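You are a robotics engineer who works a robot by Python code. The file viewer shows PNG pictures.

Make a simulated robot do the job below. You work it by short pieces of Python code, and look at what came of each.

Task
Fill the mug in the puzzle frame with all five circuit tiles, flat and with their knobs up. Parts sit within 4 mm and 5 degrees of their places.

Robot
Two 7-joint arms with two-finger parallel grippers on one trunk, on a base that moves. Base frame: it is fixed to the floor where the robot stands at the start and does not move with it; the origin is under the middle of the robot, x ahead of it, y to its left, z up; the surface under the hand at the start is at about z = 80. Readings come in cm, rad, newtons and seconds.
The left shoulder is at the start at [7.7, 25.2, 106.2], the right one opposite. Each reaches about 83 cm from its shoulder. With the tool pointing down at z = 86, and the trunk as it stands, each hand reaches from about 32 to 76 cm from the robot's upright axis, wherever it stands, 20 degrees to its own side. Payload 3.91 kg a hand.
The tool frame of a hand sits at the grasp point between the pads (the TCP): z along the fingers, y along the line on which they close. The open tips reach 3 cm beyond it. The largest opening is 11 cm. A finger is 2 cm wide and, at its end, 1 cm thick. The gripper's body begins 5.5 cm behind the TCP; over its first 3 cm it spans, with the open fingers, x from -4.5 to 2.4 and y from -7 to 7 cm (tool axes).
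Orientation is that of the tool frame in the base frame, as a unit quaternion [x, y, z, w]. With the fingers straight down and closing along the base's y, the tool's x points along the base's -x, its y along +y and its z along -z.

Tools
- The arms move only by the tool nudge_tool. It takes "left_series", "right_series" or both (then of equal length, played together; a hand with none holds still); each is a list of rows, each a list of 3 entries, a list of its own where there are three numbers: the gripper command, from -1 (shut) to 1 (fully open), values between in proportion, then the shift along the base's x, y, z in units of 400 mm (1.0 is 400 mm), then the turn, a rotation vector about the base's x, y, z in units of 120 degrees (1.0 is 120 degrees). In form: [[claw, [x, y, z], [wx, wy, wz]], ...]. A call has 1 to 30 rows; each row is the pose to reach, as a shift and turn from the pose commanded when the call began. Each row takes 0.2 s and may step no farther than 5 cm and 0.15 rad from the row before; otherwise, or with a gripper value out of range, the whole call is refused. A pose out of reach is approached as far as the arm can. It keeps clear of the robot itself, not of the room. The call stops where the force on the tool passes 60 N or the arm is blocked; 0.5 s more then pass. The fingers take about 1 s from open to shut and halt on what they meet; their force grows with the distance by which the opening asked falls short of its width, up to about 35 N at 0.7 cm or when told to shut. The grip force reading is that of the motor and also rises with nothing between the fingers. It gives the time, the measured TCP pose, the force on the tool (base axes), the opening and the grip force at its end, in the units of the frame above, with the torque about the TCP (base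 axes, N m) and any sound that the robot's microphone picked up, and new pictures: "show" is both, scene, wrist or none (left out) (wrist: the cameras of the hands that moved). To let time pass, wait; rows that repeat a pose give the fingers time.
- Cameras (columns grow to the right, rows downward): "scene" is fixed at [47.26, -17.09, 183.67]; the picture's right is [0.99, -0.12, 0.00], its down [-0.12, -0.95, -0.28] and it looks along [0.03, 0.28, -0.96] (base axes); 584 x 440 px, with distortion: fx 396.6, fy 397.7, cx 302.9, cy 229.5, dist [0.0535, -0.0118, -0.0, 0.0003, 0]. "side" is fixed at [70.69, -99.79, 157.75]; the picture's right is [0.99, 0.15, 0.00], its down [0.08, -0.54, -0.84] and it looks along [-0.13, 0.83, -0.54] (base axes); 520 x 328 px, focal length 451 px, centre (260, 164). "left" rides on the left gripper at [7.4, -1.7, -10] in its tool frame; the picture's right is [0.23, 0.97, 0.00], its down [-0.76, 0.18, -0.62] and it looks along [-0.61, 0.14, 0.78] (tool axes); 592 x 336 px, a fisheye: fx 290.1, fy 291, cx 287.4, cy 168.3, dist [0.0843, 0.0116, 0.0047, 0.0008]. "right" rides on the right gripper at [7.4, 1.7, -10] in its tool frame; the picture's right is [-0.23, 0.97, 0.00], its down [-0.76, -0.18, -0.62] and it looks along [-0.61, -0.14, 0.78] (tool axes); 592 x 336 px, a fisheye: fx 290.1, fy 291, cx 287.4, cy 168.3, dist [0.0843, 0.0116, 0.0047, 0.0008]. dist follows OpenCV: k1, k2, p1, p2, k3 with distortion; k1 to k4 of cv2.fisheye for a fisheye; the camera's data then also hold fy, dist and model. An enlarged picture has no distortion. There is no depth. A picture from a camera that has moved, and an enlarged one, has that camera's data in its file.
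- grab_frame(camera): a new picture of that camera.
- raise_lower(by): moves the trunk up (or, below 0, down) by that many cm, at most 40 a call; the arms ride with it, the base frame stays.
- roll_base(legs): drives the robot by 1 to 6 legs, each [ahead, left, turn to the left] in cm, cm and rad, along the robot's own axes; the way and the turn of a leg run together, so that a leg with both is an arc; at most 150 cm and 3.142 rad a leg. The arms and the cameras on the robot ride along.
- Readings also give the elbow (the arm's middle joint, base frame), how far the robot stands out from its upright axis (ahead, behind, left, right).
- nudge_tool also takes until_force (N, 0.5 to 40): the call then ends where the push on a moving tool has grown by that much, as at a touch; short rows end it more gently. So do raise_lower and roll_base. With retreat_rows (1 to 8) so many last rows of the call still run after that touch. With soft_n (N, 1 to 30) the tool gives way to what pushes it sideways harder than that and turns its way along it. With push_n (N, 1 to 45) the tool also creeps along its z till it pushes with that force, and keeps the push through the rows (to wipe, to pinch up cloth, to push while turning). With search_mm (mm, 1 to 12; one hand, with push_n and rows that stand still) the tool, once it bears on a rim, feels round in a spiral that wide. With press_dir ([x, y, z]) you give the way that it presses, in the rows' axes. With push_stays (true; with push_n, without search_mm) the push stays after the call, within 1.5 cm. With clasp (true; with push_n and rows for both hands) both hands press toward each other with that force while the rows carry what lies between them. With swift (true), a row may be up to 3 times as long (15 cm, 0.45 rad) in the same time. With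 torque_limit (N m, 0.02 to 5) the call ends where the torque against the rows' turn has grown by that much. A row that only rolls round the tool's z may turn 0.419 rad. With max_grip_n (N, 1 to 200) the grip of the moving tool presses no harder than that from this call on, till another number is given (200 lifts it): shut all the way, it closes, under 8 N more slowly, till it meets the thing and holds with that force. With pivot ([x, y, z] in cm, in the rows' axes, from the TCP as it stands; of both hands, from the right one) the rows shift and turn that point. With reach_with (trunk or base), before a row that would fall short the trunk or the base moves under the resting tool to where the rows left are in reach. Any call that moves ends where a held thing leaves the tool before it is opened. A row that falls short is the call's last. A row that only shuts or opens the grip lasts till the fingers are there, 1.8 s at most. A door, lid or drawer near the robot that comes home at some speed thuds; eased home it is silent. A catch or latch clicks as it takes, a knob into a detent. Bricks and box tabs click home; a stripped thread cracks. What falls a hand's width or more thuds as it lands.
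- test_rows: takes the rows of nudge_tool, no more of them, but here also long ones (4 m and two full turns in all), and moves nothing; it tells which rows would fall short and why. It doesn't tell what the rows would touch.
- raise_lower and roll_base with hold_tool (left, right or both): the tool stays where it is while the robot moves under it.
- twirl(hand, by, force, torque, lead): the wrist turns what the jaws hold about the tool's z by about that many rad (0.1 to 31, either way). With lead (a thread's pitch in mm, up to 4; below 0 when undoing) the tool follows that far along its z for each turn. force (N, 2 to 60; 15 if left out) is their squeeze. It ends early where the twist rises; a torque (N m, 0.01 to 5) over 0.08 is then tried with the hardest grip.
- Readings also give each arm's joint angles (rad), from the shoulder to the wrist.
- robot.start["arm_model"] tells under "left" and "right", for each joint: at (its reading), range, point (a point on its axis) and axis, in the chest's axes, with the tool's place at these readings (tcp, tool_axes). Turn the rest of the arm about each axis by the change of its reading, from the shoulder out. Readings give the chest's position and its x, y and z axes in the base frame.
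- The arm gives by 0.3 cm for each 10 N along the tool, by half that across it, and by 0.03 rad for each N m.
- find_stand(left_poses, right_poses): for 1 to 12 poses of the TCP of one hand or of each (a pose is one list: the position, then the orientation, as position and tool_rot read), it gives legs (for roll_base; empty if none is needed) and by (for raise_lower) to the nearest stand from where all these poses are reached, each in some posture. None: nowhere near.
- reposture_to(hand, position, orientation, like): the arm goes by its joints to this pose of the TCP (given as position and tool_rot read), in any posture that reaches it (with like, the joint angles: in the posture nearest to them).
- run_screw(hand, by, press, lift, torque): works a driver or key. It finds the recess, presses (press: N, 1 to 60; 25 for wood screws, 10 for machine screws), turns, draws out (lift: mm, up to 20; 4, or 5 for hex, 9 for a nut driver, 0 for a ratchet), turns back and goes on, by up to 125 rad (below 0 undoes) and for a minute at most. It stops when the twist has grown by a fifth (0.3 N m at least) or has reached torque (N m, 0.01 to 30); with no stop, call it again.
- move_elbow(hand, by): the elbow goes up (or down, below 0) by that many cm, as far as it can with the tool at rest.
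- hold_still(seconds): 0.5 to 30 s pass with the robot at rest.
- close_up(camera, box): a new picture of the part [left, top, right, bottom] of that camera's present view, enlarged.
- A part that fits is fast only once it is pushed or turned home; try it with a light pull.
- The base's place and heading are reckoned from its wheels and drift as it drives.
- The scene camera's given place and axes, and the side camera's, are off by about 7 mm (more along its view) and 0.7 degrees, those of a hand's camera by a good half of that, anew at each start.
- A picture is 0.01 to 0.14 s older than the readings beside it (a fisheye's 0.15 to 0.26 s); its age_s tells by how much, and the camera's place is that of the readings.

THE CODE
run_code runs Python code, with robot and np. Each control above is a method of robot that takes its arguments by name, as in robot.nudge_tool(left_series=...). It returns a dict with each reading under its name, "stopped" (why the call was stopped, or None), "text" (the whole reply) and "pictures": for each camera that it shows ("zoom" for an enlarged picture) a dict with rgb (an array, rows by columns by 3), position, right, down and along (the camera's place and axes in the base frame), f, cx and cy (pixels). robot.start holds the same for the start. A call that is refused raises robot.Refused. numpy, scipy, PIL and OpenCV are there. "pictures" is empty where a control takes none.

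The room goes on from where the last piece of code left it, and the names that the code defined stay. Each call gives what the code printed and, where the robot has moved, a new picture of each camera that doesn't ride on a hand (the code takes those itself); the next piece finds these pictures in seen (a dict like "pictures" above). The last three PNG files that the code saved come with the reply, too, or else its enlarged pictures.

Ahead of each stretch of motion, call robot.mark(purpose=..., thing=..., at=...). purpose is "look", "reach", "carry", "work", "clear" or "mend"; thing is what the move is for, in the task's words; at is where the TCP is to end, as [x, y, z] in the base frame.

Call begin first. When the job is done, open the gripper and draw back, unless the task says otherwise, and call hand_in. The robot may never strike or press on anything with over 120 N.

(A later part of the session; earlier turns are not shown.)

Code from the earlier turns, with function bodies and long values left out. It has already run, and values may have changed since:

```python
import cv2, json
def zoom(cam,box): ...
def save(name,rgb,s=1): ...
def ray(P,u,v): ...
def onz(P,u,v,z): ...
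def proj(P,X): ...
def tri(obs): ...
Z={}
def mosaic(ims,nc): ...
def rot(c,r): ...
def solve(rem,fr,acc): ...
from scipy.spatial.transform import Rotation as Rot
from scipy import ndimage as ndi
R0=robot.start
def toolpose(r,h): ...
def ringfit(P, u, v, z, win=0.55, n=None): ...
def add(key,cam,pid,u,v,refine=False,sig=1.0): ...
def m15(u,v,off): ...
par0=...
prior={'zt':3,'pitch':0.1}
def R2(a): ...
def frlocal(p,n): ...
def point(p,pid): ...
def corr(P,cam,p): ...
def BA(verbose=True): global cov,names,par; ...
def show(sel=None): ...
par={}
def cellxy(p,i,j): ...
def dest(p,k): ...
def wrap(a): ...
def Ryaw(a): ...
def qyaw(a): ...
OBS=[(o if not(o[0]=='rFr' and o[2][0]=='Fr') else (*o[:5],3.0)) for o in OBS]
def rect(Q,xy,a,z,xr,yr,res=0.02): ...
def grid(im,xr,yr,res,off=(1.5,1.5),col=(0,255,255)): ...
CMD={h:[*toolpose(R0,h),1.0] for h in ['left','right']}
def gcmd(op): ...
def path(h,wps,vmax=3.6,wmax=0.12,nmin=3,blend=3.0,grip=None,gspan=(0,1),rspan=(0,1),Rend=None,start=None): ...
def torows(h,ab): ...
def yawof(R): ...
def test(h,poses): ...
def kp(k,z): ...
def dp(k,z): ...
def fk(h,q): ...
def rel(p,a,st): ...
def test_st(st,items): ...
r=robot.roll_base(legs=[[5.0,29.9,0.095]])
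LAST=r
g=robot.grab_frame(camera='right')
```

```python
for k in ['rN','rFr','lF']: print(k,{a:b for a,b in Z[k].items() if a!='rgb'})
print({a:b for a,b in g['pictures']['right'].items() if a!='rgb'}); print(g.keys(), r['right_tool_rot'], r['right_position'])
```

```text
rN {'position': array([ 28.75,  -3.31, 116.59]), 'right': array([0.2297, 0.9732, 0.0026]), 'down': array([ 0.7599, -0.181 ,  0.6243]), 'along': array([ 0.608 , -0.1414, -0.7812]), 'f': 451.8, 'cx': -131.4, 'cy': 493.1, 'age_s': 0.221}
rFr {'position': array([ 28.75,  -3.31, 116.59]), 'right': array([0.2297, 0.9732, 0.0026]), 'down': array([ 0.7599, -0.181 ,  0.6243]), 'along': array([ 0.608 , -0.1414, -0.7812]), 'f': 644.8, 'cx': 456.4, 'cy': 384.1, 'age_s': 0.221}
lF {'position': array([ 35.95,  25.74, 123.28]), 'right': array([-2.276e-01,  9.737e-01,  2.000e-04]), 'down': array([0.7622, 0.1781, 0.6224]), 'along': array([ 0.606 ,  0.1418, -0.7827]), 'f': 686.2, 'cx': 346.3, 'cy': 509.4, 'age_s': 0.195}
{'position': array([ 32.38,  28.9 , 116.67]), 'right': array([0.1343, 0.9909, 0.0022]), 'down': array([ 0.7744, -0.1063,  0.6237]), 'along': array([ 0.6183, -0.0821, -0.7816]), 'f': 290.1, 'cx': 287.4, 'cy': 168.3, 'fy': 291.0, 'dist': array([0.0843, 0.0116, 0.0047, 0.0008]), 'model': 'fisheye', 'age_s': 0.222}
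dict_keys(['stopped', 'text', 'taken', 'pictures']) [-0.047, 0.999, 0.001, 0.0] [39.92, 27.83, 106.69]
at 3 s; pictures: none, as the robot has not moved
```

```python
SHOT={}   # picture key -> shot name
for k in ['rN','rFr','lF']: SHOT[k]='pre'
EDG=[]    # (key,cam,segment id,level,uv array,sig)
def addpar(n,v,s=None):
    par0[n]=v; par.setdefault(n,v)
    if s is not None: prior[n]=s
addpar('pre_x',0,1.5);addpar('pre_y',0,1.5);addpar('pre_a',0,0.02);addpar('wh',0.75,0.15)
for c in ['scene','side','right']: addpar('eb_'+c,0,0.3)
corr0=corr
def cam_of(key,cam,p):
    Q=corr0(Z[key],cam,p); s=SHOT.get(key,'pre' if cam in('scene','side') else None)
    if s=='pre':
        R=Rot.from_rotvec([0,0,p['pre_a']]).as_matrix(); c=np.array([40,10,0.])
        Q['position']=R@(Q['position']-c)+c+[p['pre_x'],p['pre_y'],0]
    else:
        d=np.array([p[f'{s}_n{i}'] for i in range(6)]); R=Rot.from_rotvec(d[3:]).as_matrix(); c=SH[s]['pos']
        Q['position']=R@(Q['position']-c)+c+d[:3]
    for a in ['right','down','along']: Q[a]=R@Q[a]
    return Q
def segs(p):
    # blue outline, counter-clockwise with the blue on the left
    f=lambda n:np.array(frlocal(p,n))
    loops=[['o00','o10','o11','o01'],['i01','i11','i10','b0','b1','b2'],['h00','h10','h11','h01']]
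    return {l[i]+l[(i+1)%len(l)]:(f(l[i]),f(l[(i+1)%len(l)])) for l in loops for i in range(len(l))}
def frw(p,xy): return np.array([p['Fr_x'],p['Fr_y']])+np.array(xy)@R2(p['Fr_a']).T
def samp(P,uv):
    img=P.setdefault('f32',np.asarray(P['rgb']).astype(np.float32))
    return np.stack([ndi.map_coordinates(img[...,k],[uv[:,1],uv[:,0]],order=1,mode='constant',cval=-1) for k in range(3)],1)
F0={'scene':396.6,'side':450.6,'right':290.1,'left':290.1}
def find_edges(key,cam,win=0.5,step=0.6):
    Q=cam_of(key,cam,par);out=[];sc=Z[key]['f']/F0[cam]
    for sid,(a,b) in segs(par).items():
        A,B=frw(par,a),frw(par,b);L=np.linalg.norm(B-A);t=(B-A)/L;n=np.array([t[1],-t[0]])
        vis=(Q['position'][:2]-A)@n; hgt=Q['position'][2]-par['zf']
        if abs(vis)/hgt<0.03: continue
        lev=1 if vis>0 else 0; z=par['zf']-lev*par['wh'];uvs=[]
        if lev and sid[0]=='o': continue
        for s in np.arange(0.5,L-0.49,step):
            d=np.arange(-win,win+1e-6,0.01)
            cols=[samp(Z[key],proj(Q,np.c_[A+t*(s+e)+d[:,None]*n,np.full(len(d),z)])) for e in(-0.15,-0.07,0,0.07,0.15)]
            if min(c.min() for c in cols)<0: continue
            c=np.mean(cols,0); y=ndi.gaussian_filter1d(c[:,:2].mean(1),2); gr=np.gradient(y); i=int(np.argmax(gr[15:-15]))+15
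            ci,co=c[max(i-22,0):i-12].mean(0),c[i+13:i+23].mean(0)
            if not(ci[2]>ci[0]+4 and ci[2]>ci[1]+1 and ci.max()<85 and ci[0]<ci[1]+4 and co.min()>ci[:2].mean()+30 and np.ptp(co)<0.25*co.max()): continue
            lo,hi=i-10,i+11; w=np.clip(gr[lo:hi]-0.4*gr[i],0,None); dd=(w*d[lo:hi]).sum()/w.sum()
            uvs.append(proj(Q,[*(A+t*s+dd*n),z])[0])
        if len(uvs)>=2: out.append((key,cam,sid,lev,np.array(uvs),max(0.7,0.25*sc)*np.sqrt(max(1,len(uvs)/3))))
    return out
def find_ring(key,cam,X,win=0.8,Q=None):
    Q=Q or cam_of(key,cam,par); h=win+0.5; res=0.025
    uv=proj(Q,[[X[0]+a,X[1]+b,X[2]] for a in(-.45,.45) for b in(-.45,.45)]);H,W=Q['rgb'].shape[:2]
    if uv.min()<1 or uv[:,0].max()>W-2 or uv[:,1].max()>H-2: return None
    im=rect(Q,X[:2],0,X[2],(-h,h+1e-6),(-h-1e-6,h),res).astype(np.float32)
    gg=np.arange(-18,19)*res; rr=np.hypot(*np.meshgrid(gg,gg)); best=(0,None)
    ch=(im[...,0]+im[...,1])/2-0.5*im[...,2]
    for T in [((rr>0.17)&(rr<0.39))*1.0, ((rr>0.17)*0.5+(rr>0.39)*0.5), ((rr>0.17)*1.0-(rr>0.39)*0.5)]:
        m=cv2.matchTemplate(ch,ndi.gaussian_filter(T,2).astype(np.float32),cv2.TM_CCOEFF_NORMED); v,u=np.unravel_index(m.argmax(),m.shape)
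        if m.max()>best[0]: best=(m.max(),(X[0]-h+(u+18)*res,X[1]+h-(v+18)*res))
    if best[0]<0.72: return None
    u0=proj(Q,[*best[1],X[2]])[0]; u1=ringfit(Q,*u0,X[2])
    if np.linalg.norm(onz(Q,*u1,X[2])[:2]-best[1])>0.07: return None
    return u1
SH={}
def zoom_pts(cam,Qfull,pts,mar=8):
    uv=proj(Qfull,pts);H,W=Qfull['rgb'].shape[:2]
    l,t=np.maximum(uv.min(0)-mar,0);rr,b=np.minimum(uv.max(0)+mar,[W,H])
    if rr-l<25 or b-t<25: return None
    return zoom(cam,[int(l),int(t),int(rr),int(b)])
def newshot(s,r):
    pos,Rm=toolpose(r,'right'); P=robot.grab_frame(camera='right')['pictures']['right']
    SH[s]={'pos':pos,'R':Rm,'P':P}; Z[s]=P; SHOT[s]=s
    for i in range(6): addpar(f'{s}_n{i}',0.,0.04 if i<3 else 0.002)
    return P
def shoot_tiles(s,tiles):
    Qf=cam_of(s,'right',par)
    for k in tiles:
        P=zoom_pts('right',Qf,[point(par,(k,n))+[a,b,0] for n in range(5) for a in(-1.5,1.5) for b in(-1.5,1.5)])
        if P is not None: Z[s+k]=P; SHOT[s+k]=s
def meas_tiles(s,tiles,win=0.8):
    global OBS
    for k in tiles:
        key=s+k
        if key not in Z: continue
        OBS=[o for o in OBS if o[0]!=key]; got=[]
        for n in range(4):
            uv=find_ring(key,'right',point(par,(k,n)),win)
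            if uv is not None: OBS.append((key,'right',(k,n),uv[0],uv[1],max(0.6,0.2*Z[key]['f']/290))); got.append(n)
        print(key,'rings',got)
def shoot_frame(s,parts=((-7,7,-11.5,0.5),(-7,7,-0.5,11.5))):
    Qf=cam_of(s,'right',par)
    for i,(x0,x1,y0,y1) in enumerate(parts):
        P=zoom_pts('right',Qf,[[*frw(par,(x,y)),par['zf']] for x in np.linspace(x0,x1,3) for y in np.linspace(y0,y1,3)],4)
        if P is not None: Z[f'{s}Fr{i}']=P; SHOT[f'{s}Fr{i}']=s
def meas_frame(keys,cam='right',win=0.5):
    global EDG
    for key in keys:
        if key not in Z: continue
        e=find_edges(key,cam,win); EDG=[x for x in EDG if x[0]!=key]+e; print(key,{x[2]:len(x[4]) for x in e})
def BA(verbose=True,free=None):
    global par,cov,names,RES
    names=[n for n in par0 if free is None or any(n.startswith(f) for f in free)]; x0=np.array([par[n] for n in names]); base=dict(par)
    keys={}
    for o in OBS: keys.setdefault((o[0],o[1]),[[],[]])[0].append(o)
    for e in EDG: keys.setdefault((e[0],e[1]),[[],[]])[1].append(e)
    def block(p,key,cam):
        os_,es=keys[(key,cam)];Q=cam_of(key,cam,p);out=[]
        if os_:
            uv=proj(Q,[point(p,o[2]) for o in os_]); out.append(((uv-np.array([o[3:5] for o in os_]))/np.array([[o[5]] for o in os_])).ravel())
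        if es:
            sg=segs(p)
            for _,_,sid,lev,uvs,sig in es:
                z=p['zf']-lev*p['wh'];A,B=[np.array([*frw(p,x),z])-Q['position'] for x in sg[sid]]
                n=np.cross(A,B);l=np.array([n@Q['right'],n@Q['down'],n@Q['along']]);l/=np.hypot(l[0],l[1])
                out.append((l[0]*(uvs[:,0]-Q['cx'])+l[1]*(uvs[:,1]-Q['cy'])+l[2]*Q['f']+p['eb_'+cam]*Q['f']/F0[cam])/sig)
        return np.concatenate(out)
    def deps(key,cam):
        os_,es=keys[(key,cam)];s=SHOT.get(key,'pre');pre=[cam,'eb_'+cam,'pitch','pre_' if s=='pre' else s+'_n']
        for o in os_: pre+=[o[2][0]+'_']+(['zt','kh'] if o[2][0]!='Fr' else ['zf','cl','w'])
        if es: pre+=['Fr_','zf','cl','w']
        pre=tuple(set(pre)); return [i for i,n in enumerate(names) if n.startswith(pre)]
    D={k:deps(*k) for k in keys}; pn=[n for n in names if n in prior]; x=x0.copy()
    for it in range(6):
        p=dict(base);p.update(zip(names,x));Hs=np.zeros((len(x),len(x)));gv=np.zeros(len(x));RES={}
        for k in keys:
            r_=block(p,*k);RES[k]=r_
            if not D[k]: continue
            J=np.zeros((len(r_),len(D[k])))
            for j,i in enumerate(D[k]):
                q=dict(p);q[names[i]]+=1e-5;J[:,j]=(block(q,*k)-r_)/1e-5
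            w=1/(1+(r_/2.5)**2) if it>=2 else np.ones(len(r_))
            Hs[np.ix_(D[k],D[k])]+=J.T@(J*w[:,None]);gv[D[k]]+=J.T@(w*r_)
        for n in pn:
            i=names.index(n);Hs[i,i]+=1/prior[n]**2;gv[i]+=(x[i]-par0[n])/prior[n]**2
        cov=np.linalg.inv(Hs+1e-6*np.eye(len(x)));x=x-cov@gv
    par=dict(base);par.update(zip(names,x))
    if verbose: print({k[0]:(round(float(np.sqrt(np.mean(v**2))),1),round(float(abs(v).max()),1)) for k,v in RES.items()})
def draw(key,cam='right',tiles=()):
    im=np.asarray(Z[key]['rgb']).astype(np.uint8).copy();Q=cam_of(key,cam,par)
    for o in OBS:
        if o[0]==key: cv2.drawMarker(im,(int(round(o[3])),int(round(o[4]))),(255,255,255),cv2.MARKER_CROSS,7,1)
    for e in EDG:
        if e[0]==key:
            for u,v in e[4]: cv2.circle(im,(int(round(u)),int(round(v))),2,(255,0,0) if e[3] else (0,255,0),-1)
    return im
OBS=[o for o in OBS if not(o[0]=='rFr' and o[2][0]=='Fr')]
meas_frame(['scFr1','scFr2'],'scene');meas_frame(['sdFr1','sdFr2'],'side');meas_frame(['rFr'])
newshot('s1',r);shoot_tiles('s1','NYFL');shoot_frame('s1');meas_tiles('s1','NYFL',1.2)
BA();meas_tiles('s1','NYFL',0.4);meas_frame(['s1Fr0','s1Fr1']);BA();show([n for n in par0 if '_n' not in n])
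save('m1.png',mosaic([draw(k) for k in ['s1N','s1Y','s1F','s1L','s1Fr1','rFr']],3))
```

```text
scFr1 {'o11o01': 6, 'o01o00': 20, 'i01i11': 5, 'i11i10': 20, 'b2i01': 14}
scFr2 {'o00o10': 31, 'o01o00': 19, 'i11i10': 16, 'i10b0': 9, 'b2i01': 8, 'h00h10': 4, 'h11h01': 2}
sdFr1 {'o11o01': 30, 'o01o00': 34, 'i01i11': 19, 'i11i10': 26, 'b1b2': 4, 'b2i01': 10, 'h11h01': 4, 'h01h00': 4}
sdFr2 {'o01o00': 25, 'i11i10': 23, 'i10b0': 14, 'b1b2': 4, 'b2i01': 3, 'h00h10': 4, 'h11h01': 4, 'h01h00': 4}
rFr {'o00o10': 16, 'o10o11': 42, 'i01i11': 19, 'i11i10': 34, 'i10b0': 2, 'b1b2': 2, 'b2i01': 22, 'h00h10': 2, 'h10h11': 4, 'h11h01': 4, 'h01h00': 3}
s1N rings [0, 1, 2, 3]
s1Y rings [2, 3]
s1F rings [0, 1, 2, 3]
s1L rings [2, 3]
{'scL': (0.4, 1.0), 'sdL': (0.3, 0.7), 'scY': (0.3, 0.6), 'sdY': (0.3, 0.8), 'scF': (0.3, 0.5), 'sdF': (0.2, 0.6), 'scN': (0.2, 0.4), 'sdN': (0.2, 0.5), 'scU': (0.2, 0.4), 'sdU': (0.3, 0.8), 'rN': (0.1, 0.2), 'rFr': (0.1, 0.2), 'lF': (0.1, 0.3), 'scFr1': (0.4, 1.9), 'scFr2': (0.4, 1.1), 'sdFr1': (0.1, 0.4), 'sdFr2': (0.3, 1.1), 's1N': (0.1, 0.2), 's1Y': (0.2, 0.3), 's1F': (0.2, 0.3), 's1L': (0.3, 0.4)}
s1N rings [0, 1, 2, 3]
s1Y rings [2, 3]
s1F rings [0, 1, 2, 3]
s1L rings [2, 3]
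s1Fr0 {'o00o10': 18, 'o10o11': 10, 'i01i11': 4, 'i11i10': 20, 'i10b0': 14, 'b0b1': 7, 'b1b2': 4, 'b2i01': 22, 'h00h10': 4, 'h10h11': 4, 'h11h01': 4, 'h01h00': 4}
s1Fr1 {'o00o10': 13, 'o10o11': 33, 'i01i11': 19, 'i11i10': 33, 'i10b0': 10, 'b0b1': 2, 'b1b2': 3, 'b2i01': 21, 'h00h10': 4, 'h10h11': 4, 'h11h01': 4, 'h01h00': 4}
{'scL': (0.4, 1.0), 'sdL': (0.3, 0.7), 'scY': (0.3, 0.6), 'sdY': (0.3, 0.7), 'scF': (0.3, 0.5), 'sdF': (0.2, 0.6), 'scN': (0.2, 0.4), 'sdN': (0.2, 0.5), 'scU': (0.2, 0.4), 'sdU': (0.3, 0.8), 'rN': (0.1, 0.2), 'rFr': (0.1, 0.4), 'lF': (0.1, 0.3), 'scFr1': (0.5, 1.9), 'scFr2': (0.4, 1.1), 'sdFr1': (0.1, 0.5), 'sdFr2': (0.3, 1.1), 's1N': (0.1, 0.2), 's1Y': (0.3, 0.4), 's1F': (0.2, 0.3), 's1L': (0.2, 0.3), 's1Fr0': (0.1, 0.3), 's1Fr1': (0.1, 0.1)}
{'zt': (81.011, 0.262), 'kh': (1.704, 0.034), 'pitch': (3.0, 0.003), 'zf': (81.309, 0.263), 'Fr_x': (50.199, 0.285), 'Fr_y': (-18.149, 0.225), 'Fr_a': (0.099, 0.004), 'cl': (-0.002, 0.011), 'clh': (0.012, 0.007), 'wx0': (2.494, 0.019), 'wx1': (4.978, 0.02), 'wy': (2.477, 0.017), 'L_x': (61.584, 0.248), 'L_y': (42.089, 0.227), 'L_a': (0.47, 0.004), 'Y_x': (38.959, 0.238), 'Y_y': (30.783, 0.212), 'Y_a': (-0.852, 0.004), 'F_x': (59.94, 0.239), 'F_y': (19.666, 0.224), 'F_a': (0.692, 0.004), 'N_x': (39.575, 0.24), 'N_y': (13.507, 0.213), 'N_a': (1.404, 0.004), 'U_x': (70.65, 0.265), 'U_y': (-5.631, 0.243), 'U_a': (0.742, 0.004), 'scene0': (0.484, 0.278), 'scene1': (0.558, 0.245), 'scene2': (-0.319, 0.271), 'scene3': (0.007, 0.001), 'scene4': (0.006, 0.002), 'scene5': (0.007, 0.003), 'side0': (-0.187, 0.372), 'side1': (0.52, 0.257), 'side2': (0.506, 0.276), 'side3': (-0.005, 0.001), 'side4': (-0.004, 0.003), 'side5': (-0.001, 0.002), 'left0': (0.376, 0.219), 'left1': (0.03, 0.222), 'left2': (-0.412, 0.288), 'left3': (-0.002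, 0.003), 'left4': (0.004, 0.004), 'left5': (0.006, 0.003), 'right0': (-0.128, 0.21), 'right1': (0.107, 0.21), 'right2': (0.209, 0.276), 'right3': (0.0, 0.001), 'right4': (0.003, 0.002), 'right5': (-0.002, 0.002), 'pre_x': (-0.123, 0.125), 'pre_y': (-0.342, 0.075), 'pre_a': (0.002, 0.002), 'wh': (0.74, 0.024), 'eb_scene': (-0.154, 0.051), 'eb_side': (-0.026, 0.048), 'eb_right': (-0.035, 0.072)}
at 3 s; pictures: m1.png
```

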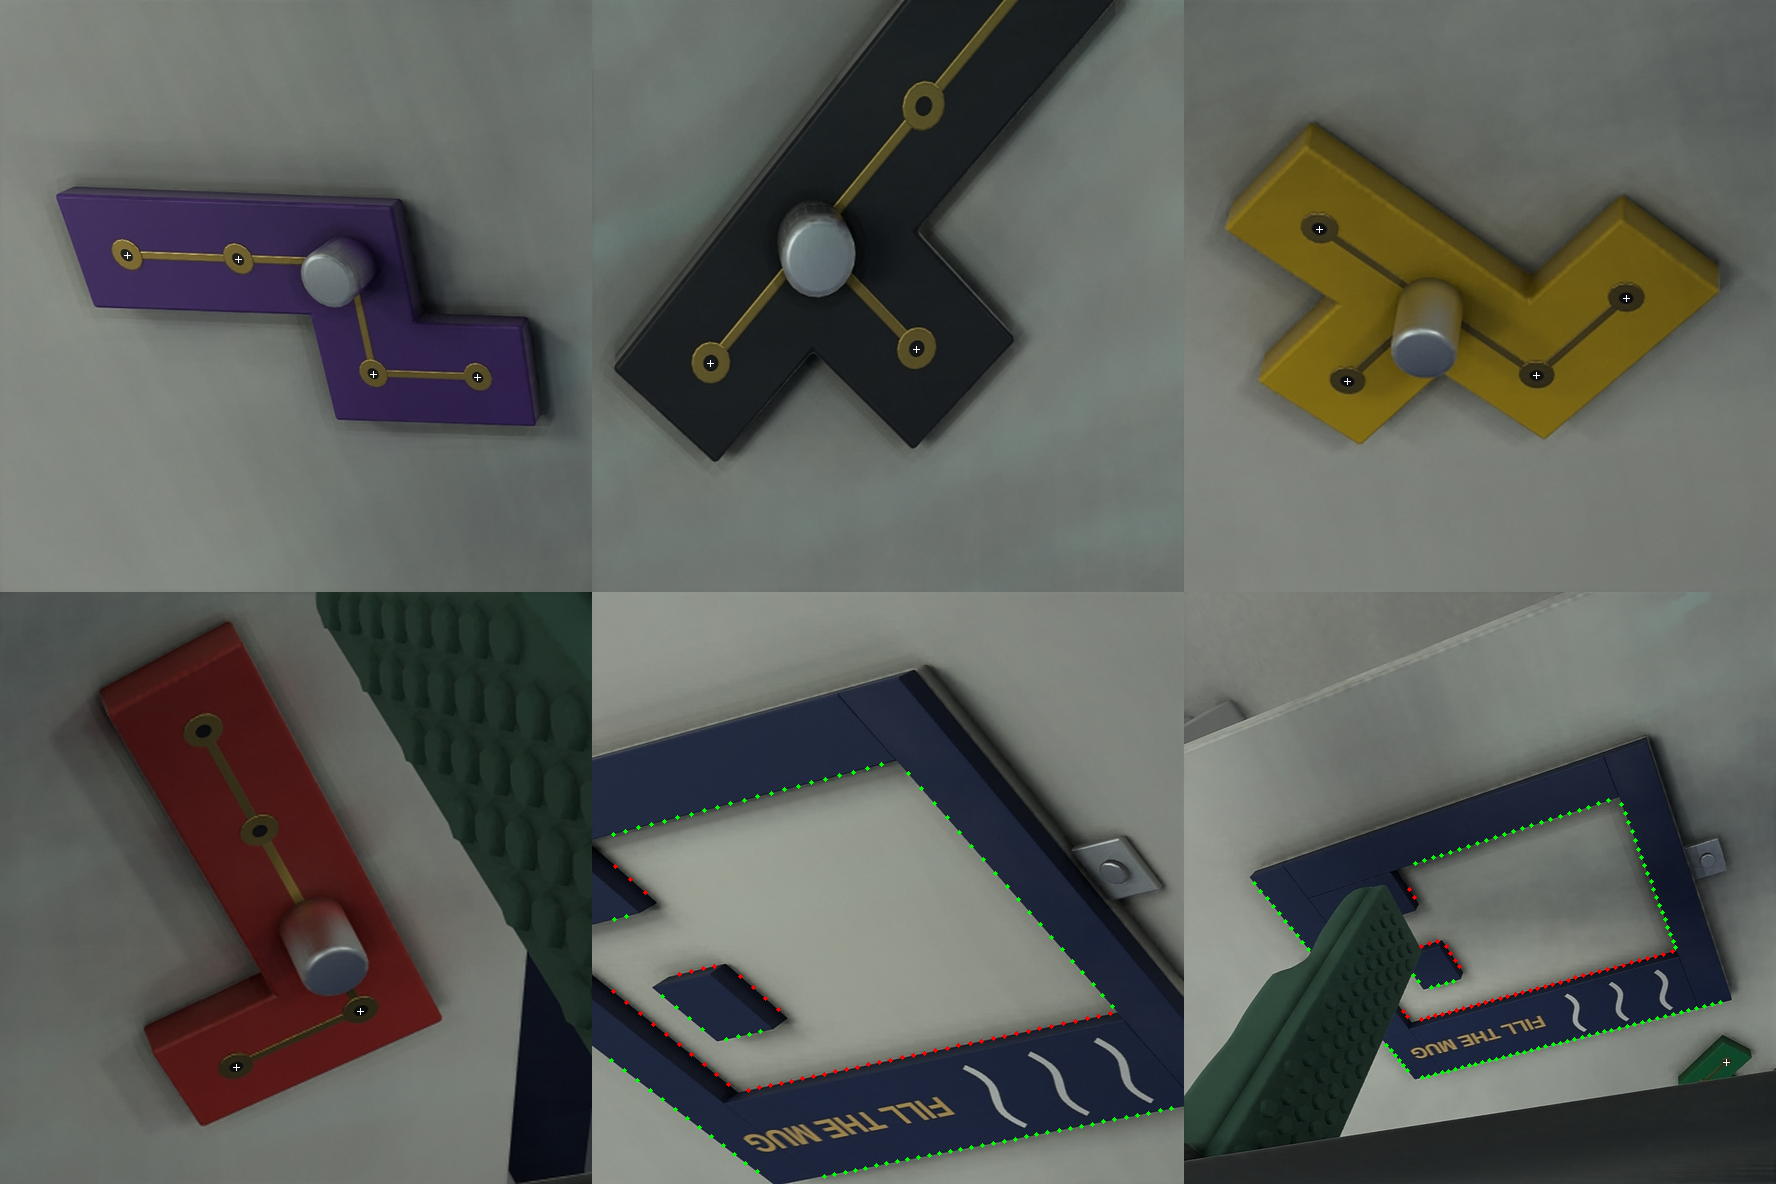

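```python
def sync(r):
    global LAST
    LAST=r; p,Rm=toolpose(r,'right'); CMD['right'][0]=p; CMD['right'][1]=Rm
def brief(r):
    p,Rm=toolpose(r,'right'); tilt=Rot.from_matrix(Rm@Ryaw(yawof(Rm)).T).as_rotvec()
    print('stopped',r['stopped'],'| t',r['time'],'pos',p,'yaw',round(np.degrees(yawof(Rm)),2),'tilt',tilt[:2].round(4),'F',r['right_wrist_force'],'T',r['right_ft_torque'],'open',r['right_opening'],'gf',r['right_gripper_force'],'q',r['right_joint angles'],'base',r['robot x, y, heading'],'chest',r['chest position'])
    extra=[l for l in r['text'].split('\n') if not l.startswith(('left_','right_','time','trunk','robot x','stands','chest'))]
    if extra: print(extra)
def run(ab,check=True,**kw):
    rows=torows('right',ab)
    if check:
        t=robot.test_rows(right_series=rows)['text']
        if 'every row is in reach' not in t: print('NOT RUN:',t); return None
    r=robot.nudge_tool(right_series=rows,**kw); CMD['right'][2]=ab[-1][0]; sync(r); brief(r); return r
def find_ring(key,cam,X,win=0.8,Q=None,thr=0.66):
    Q=Q or cam_of(key,cam,par); h=win+0.5; res=0.025
    uv=proj(Q,[[X[0]+a,X[1]+b,X[2]] for a in(-.42,.42) for b in(-.42,.42)]);H,W=Q['rgb'].shape[:2]
    if uv.min()<1 or uv[:,0].max()>W-2 or uv[:,1].max()>H-2: return None
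    im=rect(Q,X[:2],0,X[2],(-h,h+1e-6),(-h-1e-6,h),res).astype(np.float32)
    gg=np.arange(-18,19)*res; rr=np.hypot(*np.meshgrid(gg,gg)); best=(0,None)
    for ch in [(im[...,0]+im[...,1])/2-0.5*im[...,2],im[...,1].copy(),im[...,0].copy()]:
      for T in [((rr>0.17)&(rr<0.39))*1.0, ((rr>0.17)*0.5+(rr>0.39)*0.5), ((rr>0.17)*1.0-(rr>0.39)*0.5)]:
        m=cv2.matchTemplate(ch,ndi.gaussian_filter(T,1.5).astype(np.float32),cv2.TM_CCOEFF_NORMED); v,u=np.unravel_index(m.argmax(),m.shape)
        if m.max()>best[0]: best=(m.max(),(X[0]-h+(u+18)*res,X[1]+h-(v+18)*res))
    if best[0]<thr: return None
    u0=proj(Q,[*best[1],X[2]])[0]; u1=ringfit(Q,*u0,X[2])
    if np.linalg.norm(onz(Q,*u1,X[2])[:2]-best[1])>0.07: return None
    return u1
meas_tiles('s1','NYFL',0.4);BA(False)
sync(r)
PSI={'Y':41,'N':-9,'L':52,'F':-47,'U':-45}
robot.mark(purpose='reach',thing='black circuit tile',at=kp('Y',84.3))
r=run(path('right',[kp('Y',88.0)],Rend=Ryaw(np.radians(PSI['Y'])),grip=gcmd(4.0),gspan=(0,0.9)))
newshot('s2',r);shoot_tiles('s2','YFLN');meas_tiles('s2','YFLN',0.8);BA();show(['z','Y','right','Fr'])
save('m1.png',mosaic([Z['s2']['rgb'],draw('s2Y')],2),1.5)
```

```text
s1N rings [0, 1, 2, 3]
s1Y rings [1, 2, 3]
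s1F rings [0, 1, 2, 3]
s1L rings [0, 1, 2, 3]
stopped None | t 5.5 pos [38.96 30.83 87.84] yaw 41.22 tilt [-0.0026  0.0012] F [-0.1, -0.1, 1.1] T [0.03, -0.02, 0.01] open 3.99 gf 0.0 q [2.124, 0.309, -1.538, 2.129, -1.56, 1.602, -1.944] base [2.96, 29.58, 0.093] chest [9.3, 30.08, 107.3]
["right joints allow a turn about the tool's z of: [4.887, -1.047]"]
s2Y rings [0, 1, 2, 3]
s2F rings [2, 3]
s2L rings []
s2N rings [2, 3]
{'scL': (0.4, 1.0), 'sdL': (0.3, 0.7), 'scY': (0.3, 0.5), 'sdY': (0.3, 0.7), 'scF': (0.3, 0.6), 'sdF': (0.2, 0.6), 'scN': (0.2, 0.4), 'sdN': (0.2, 0.5), 'scU': (0.2, 0.4), 'sdU': (0.3, 0.8), 'rN': (0.1, 0.2), 'rFr': (0.1, 0.3), 'lF': (0.1, 0.2), 'scFr1': (0.5, 1.9), 'scFr2': (0.4, 1.1), 'sdFr1': (0.1, 0.5), 'sdFr2': (0.3, 1.2), 's1N': (0.2, 0.4), 's1Y': (0.3, 0.4), 's1F': (0.2, 0.3), 's1L': (0.2, 0.3), 's2Y': (0.1, 0.2), 's2F': (0.2, 0.3), 's2N': (0.2, 0.3), 's1Fr0': (0.1, 0.3), 's1Fr1': (0.1, 0.1)}
{'zt': (81.048, 0.252), 'zf': (81.346, 0.253), 'Fr_x': (50.033, 0.183), 'Fr_y': (-18.119, 0.117), 'Fr_a': (0.099, 0.003), 'Y_x': (38.781, 0.094), 'Y_y': (30.828, 0.094), 'Y_a': (-0.852, 0.004), 'right0': (-0.12, 0.095), 'right1': (-0.006, 0.165), 'right2': (0.056, 0.208), 'right3': (0.0, 0.001), 'right4': (0.003, 0.002), 'right5': (-0.002, 0.002)}
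at 6 s; pictures: scene, side, m1.png
```

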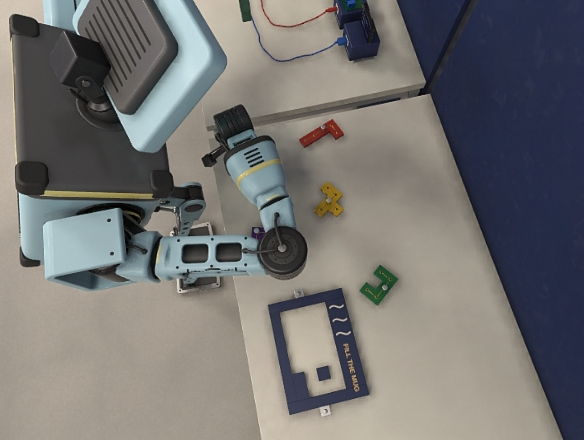

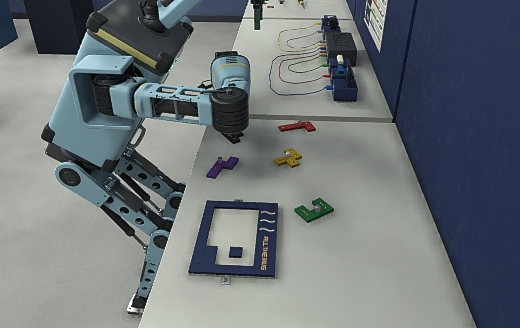

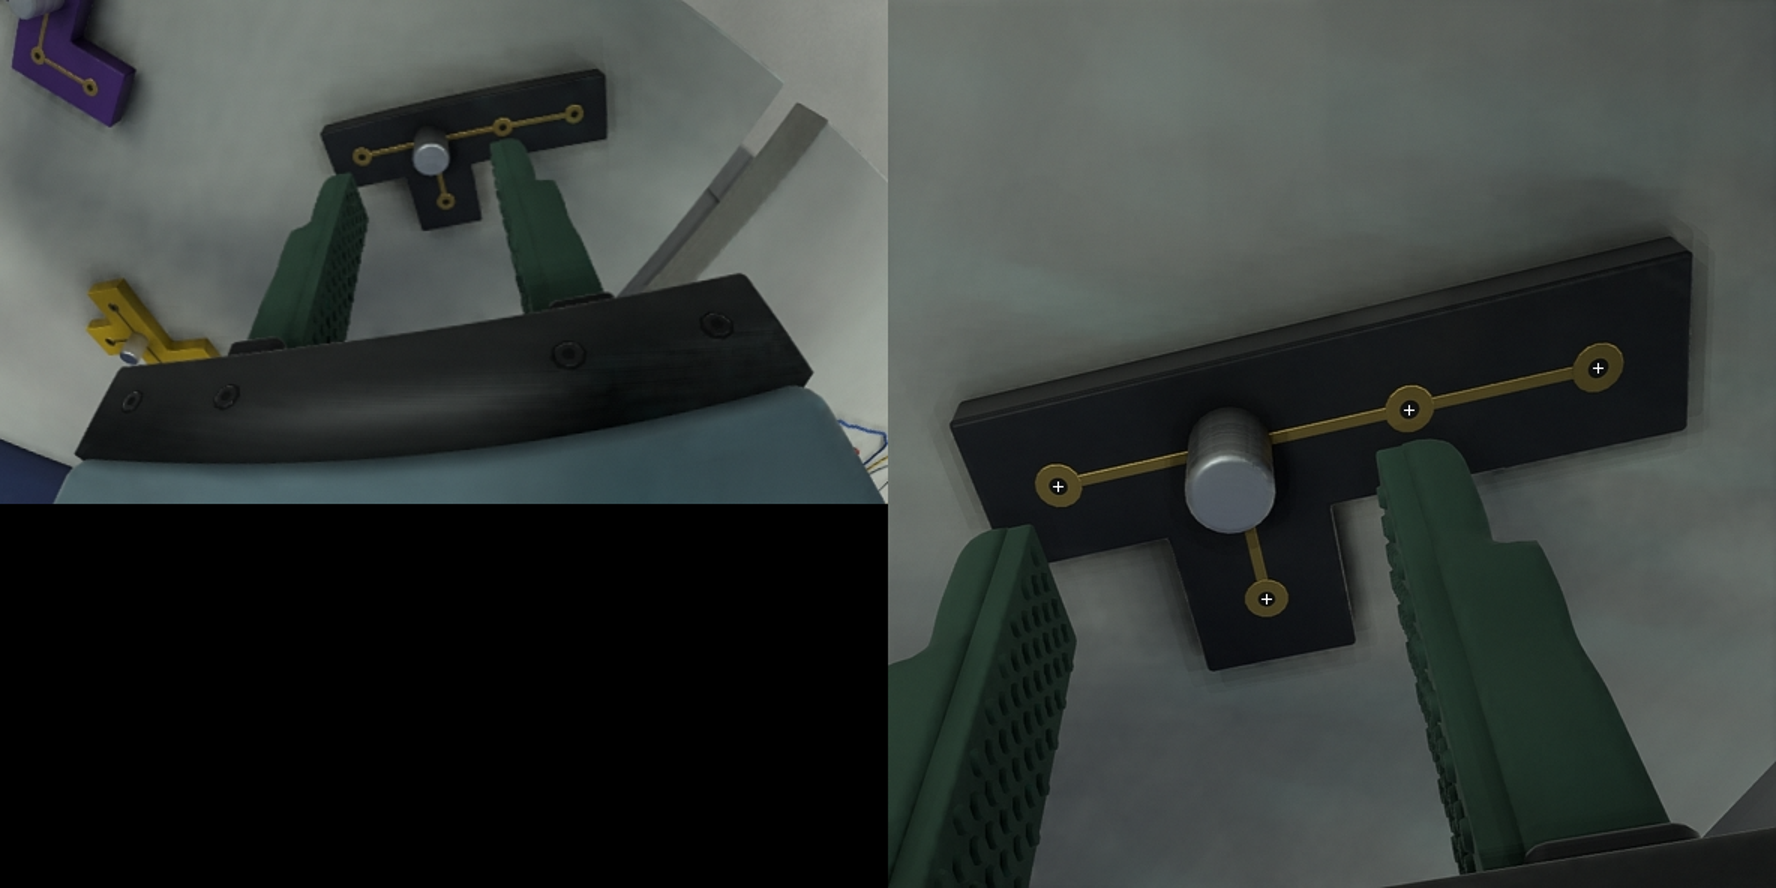

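```python
Q=cam_of('s2Y','right',par);pos,Rm=SH['s2']['pos'],SH['s2']['R']
def totool(Q,u,v,pos,Rm,y):
    o,d=ray(Q,u,v);o=Rm.T@(o-pos);d=Rm.T@d;return o+d*(y-o[1])/d[1]
for (u,v),y in [((1031,526),-2),((1076,640),-2),((1377,452),2)]:
    print(totool(Q,*m15(u,v,888),pos,Rm,y).round(2))
for t in [(1,-2,3),(-1,-2,3),(1,2,3),(-1,2,3)]:
    print(t,(proj(Q,pos+Rm@np.array(t))[0]*1.5+[888,0]).round(0))
# tile thickness from the near side face
for u,v in [(1672,237),(962,401)]:
    print([ (z,(R2(-par['Y_a'])@(onz(Q,*m15(u,v,888),par['zt']-z)[:2]-kp('Y',0)[:2])).round(2)) for z in (0.8,0.9,1.0)])
for u,v in [(1692,254),(951,424),(1686,429),(1213,671),(1355,643)]: print((R2(-par['Y_a'])@(onz(Q,*m15(u,v,888),par['zt'])[:2]-kp('Y',0)[:2])).round(3))
```

```text
[ 1.82 -2.    1.91]
[ 0.06 -2.    1.94]
[ 5.07  2.   -4.98]
(1, -2, 3) [1063.  540.]
(-1, -2, 3) [1106.  657.]
(1, 2, 3) [1353.  478.]
(-1, 2, 3) [1375.  605.]
[(0.8, array([-7.37, -1.49])), (0.9, array([-7.4 , -1.46])), (1.0, array([-7.43, -1.42]))]
[(0.8, array([ 4.29, -1.52])), (0.9, array([ 4.32, -1.49])), (1.0, array([ 4.36, -1.45]))]
[-7.403 -1.439]
[ 4.34  -1.455]
[-7.41   1.358]
[1.324 4.355]
[-1.448  4.329]
at 6 s; pictures: none, as the robot has not moved
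```

```python
def toolcam(Q,pos,Rm,dy=0):
    T=dict(Q);T['position']=Rm.T@(Q['position']-pos)+[0,dy,0]
    for a in ['right','down','along']: T[a]=Rm.T@Q[a]
    return T
p0_,R0_=toolpose(R0,'right')
A=corr0(Z['rFr'],'right',par);B=corr0(Z['rN'],'right',par);C=corr0(Z['s2Y'],'right',par)
print(tri([(toolcam(A,p0_,R0_,3.5),197,294),(toolcam(C,pos,Rm),*m15(1031,526,888))]))
print(tri([(toolcam(A,p0_,R0_,3.5),237,356),(toolcam(C,pos,Rm),*m15(1076,640,888))]))
print(tri([(toolcam(B,p0_,R0_,-3.5),42,354),(toolcam(C,pos,Rm),*m15(1377,452,888))]))
a=zoom('right',[190,100,270,180]);b=zoom('right',[310,80,390,160])
save('m1.png',mosaic([a['rgb'],b['rgb']],2),1.4)
```

```text
(array([ 1.08102271, -2.4925018 ,  3.4905126 ]), [0.0, 0.0])
(array([-1.13077043, -2.61516177,  3.92616875]), [0.03, 0.03])
(array([0.85342639, 2.40427844, 3.95276686]), [0.0, 0.0])
at 6 s; pictures: m1.png
```

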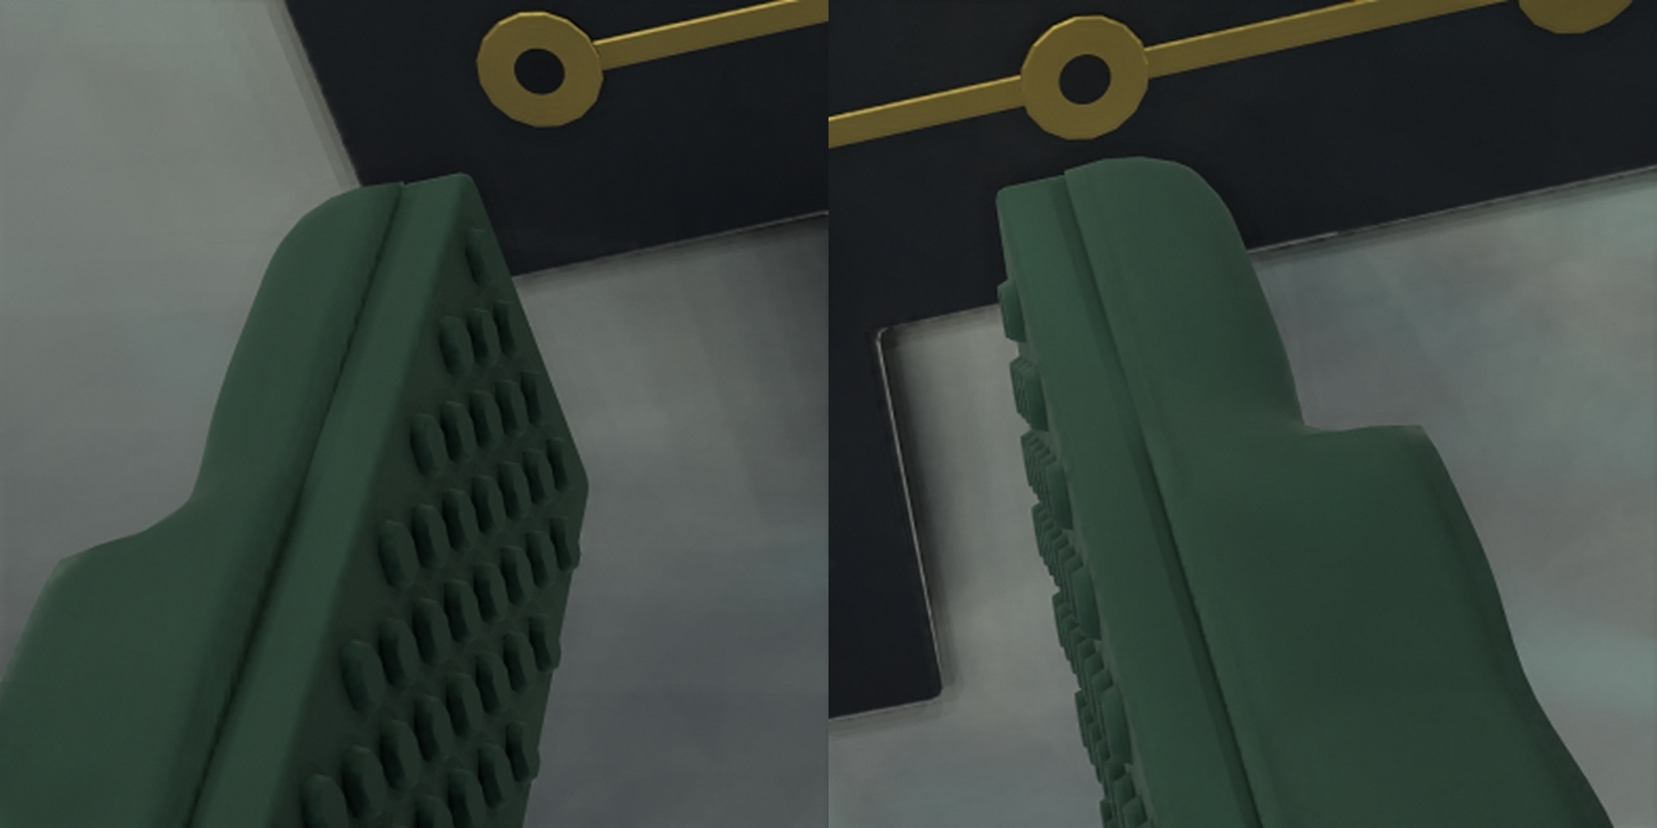

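```python
r=run(path('right',[kp('Y',84.9)],Rend=Ryaw(np.radians(PSI['Y'])),vmax=1.2),until_force=4)
newshot('s3',r);shoot_tiles('s3','YN');meas_tiles('s3','YN',0.4);BA(False);show(['z','Y','right'])
a=zoom('side',[205,110,265,150]);b=zoom('right',[205,70,385,200])
save('m1.png',mosaic([b['rgb'],a['rgb']],2),1.5)
```

```text
stopped None | t 7.1 pos [38.65 30.77 85.  ] yaw 40.86 tilt [ 0.0033 -0.0031] F [-0.1, 1.0, 0.0] T [0.01, 0.02, 0.02] open 3.99 gf 0.1 q [2.075, 0.312, -1.587, 2.142, -1.641, 1.571, -1.93] base [2.96, 29.58, 0.093] chest [9.3, 30.08, 107.3]
["right joints allow a turn about the tool's z of: [4.887, -1.047]"]
s3Y rings [0, 3]
s3N rings [2, 3]
{'zt': (80.954, 0.251), 'zf': (81.262, 0.252), 'Y_x': (38.819, 0.084), 'Y_y': (30.867, 0.086), 'Y_a': (-0.85, 0.004), 'right0': (-0.063, 0.087), 'right1': (0.008, 0.163), 'right2': (0.084, 0.205), 'right3': (0.0, 0.001), 'right4': (0.002, 0.002), 'right5': (-0.002, 0.002)}
at 7 s; pictures: scene, side, m1.png
```

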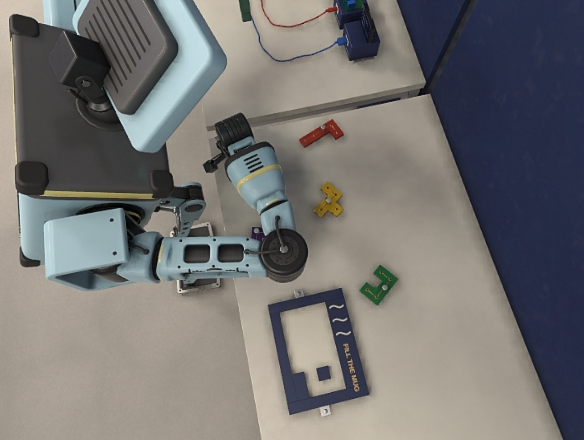

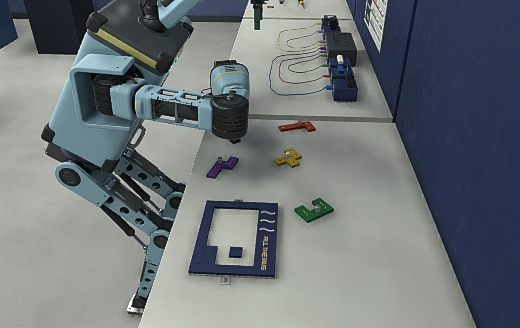

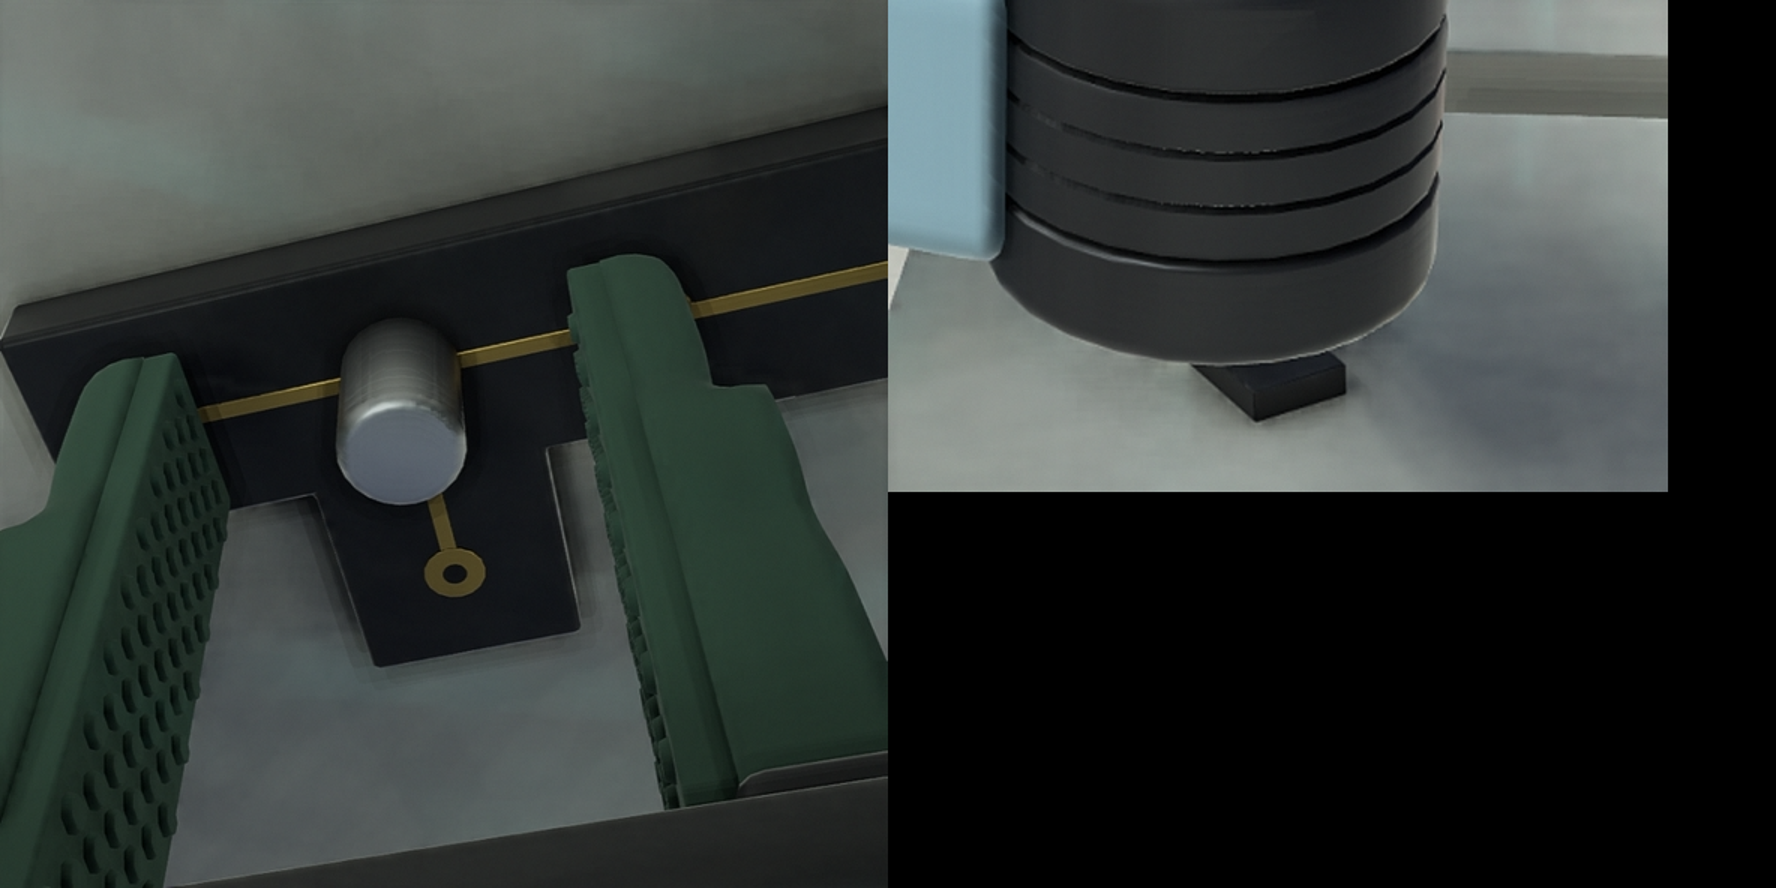

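```python
show(['s1_n','s2_n','s3_n'])
# from here on CMD is the commanded pose
CMD['right'][0]=np.array([38.78,30.78,85.06]); CMD['right'][1]=Rot.from_rotvec([0.0026,-0.0012,0]).as_matrix()@Ryaw(np.radians(40.78))
def run(ab,check=True,**kw):
    global LAST
    rows=torows('right',ab)
    if check:
        t=robot.test_rows(right_series=rows)['text']
        if 'every row is in reach' not in t: print('NOT RUN:',t); return None
    r=robot.nudge_tool(right_series=rows,**kw); LAST=r; brief(r)
    p,Rm=toolpose(r,'right')
    if r['stopped']: CMD['right']=[p,Rm,ab[-1][0]]
    else: CMD['right']=[np.array(ab[-1][1]),ab[-1][2],ab[-1][0]]
    print('  meas-cmd',(p-ab[-1][1]).round(2),Rot.from_matrix(Rm@ab[-1][2].T).as_rotvec().round(4))
    return r
tgt=np.array(kp('Y',84.7));Rg=Ryaw(np.radians(PSI['Y']));p0=CMD['right'][0]
ab=[(gcmd(3.0),(p0+tgt)/2,Rg),(gcmd(2.0),tgt,Rg),(-1,tgt,Rg)]
r=run(ab)
newshot('s4',r);Z['s4z']=zoom('right',[205,70,385,200]);SHOT['s4z']='s4'
save('m1.png',mosaic([Z['s4z']['rgb'],Z['s4']['rgb']],2),1.5)
```

```text
{'s1_n0': (0.004, 0.038), 's1_n1': (0.008, 0.039), 's1_n2': (-0.055, 0.025), 's1_n3': (-0.0, 0.001), 's1_n4': (-0.0, 0.001), 's1_n5': (0.002, 0.001), 's2_n0': (0.029, 0.029), 's2_n1': (-0.028, 0.03), 's2_n2': (-0.034, 0.025), 's2_n3': (0.001, 0.001), 's2_n4': (-0.001, 0.001), 's2_n5': (0.002, 0.001), 's3_n0': (-0.032, 0.029), 's3_n1': (0.02, 0.03), 's3_n2': (0.133, 0.026), 's3_n3': (0.0, 0.001), 's3_n4': (-0.0, 0.002), 's3_n5': (-0.004, 0.001)}
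stopped None | t 8.2 pos [38.75 30.99 84.79] yaw 40.86 tilt [ 0.0033 -0.0031] F [0.0, 0.0, 0.9] T [0.0, -0.03, -0.02] open 1.23 gf 34.7 q [2.07, 0.311, -1.592, 2.138, -1.648, 1.569, -1.93] base [2.96, 29.58, 0.093] chest [9.29, 30.08, 107.3]
["right joints allow a turn about the tool's z of: [4.887, -1.047]"]
  meas-cmd [-0.07  0.12  0.09] [ 0.0033 -0.003  -0.0025]
at 8 s; pictures: scene, side, m1.png
```

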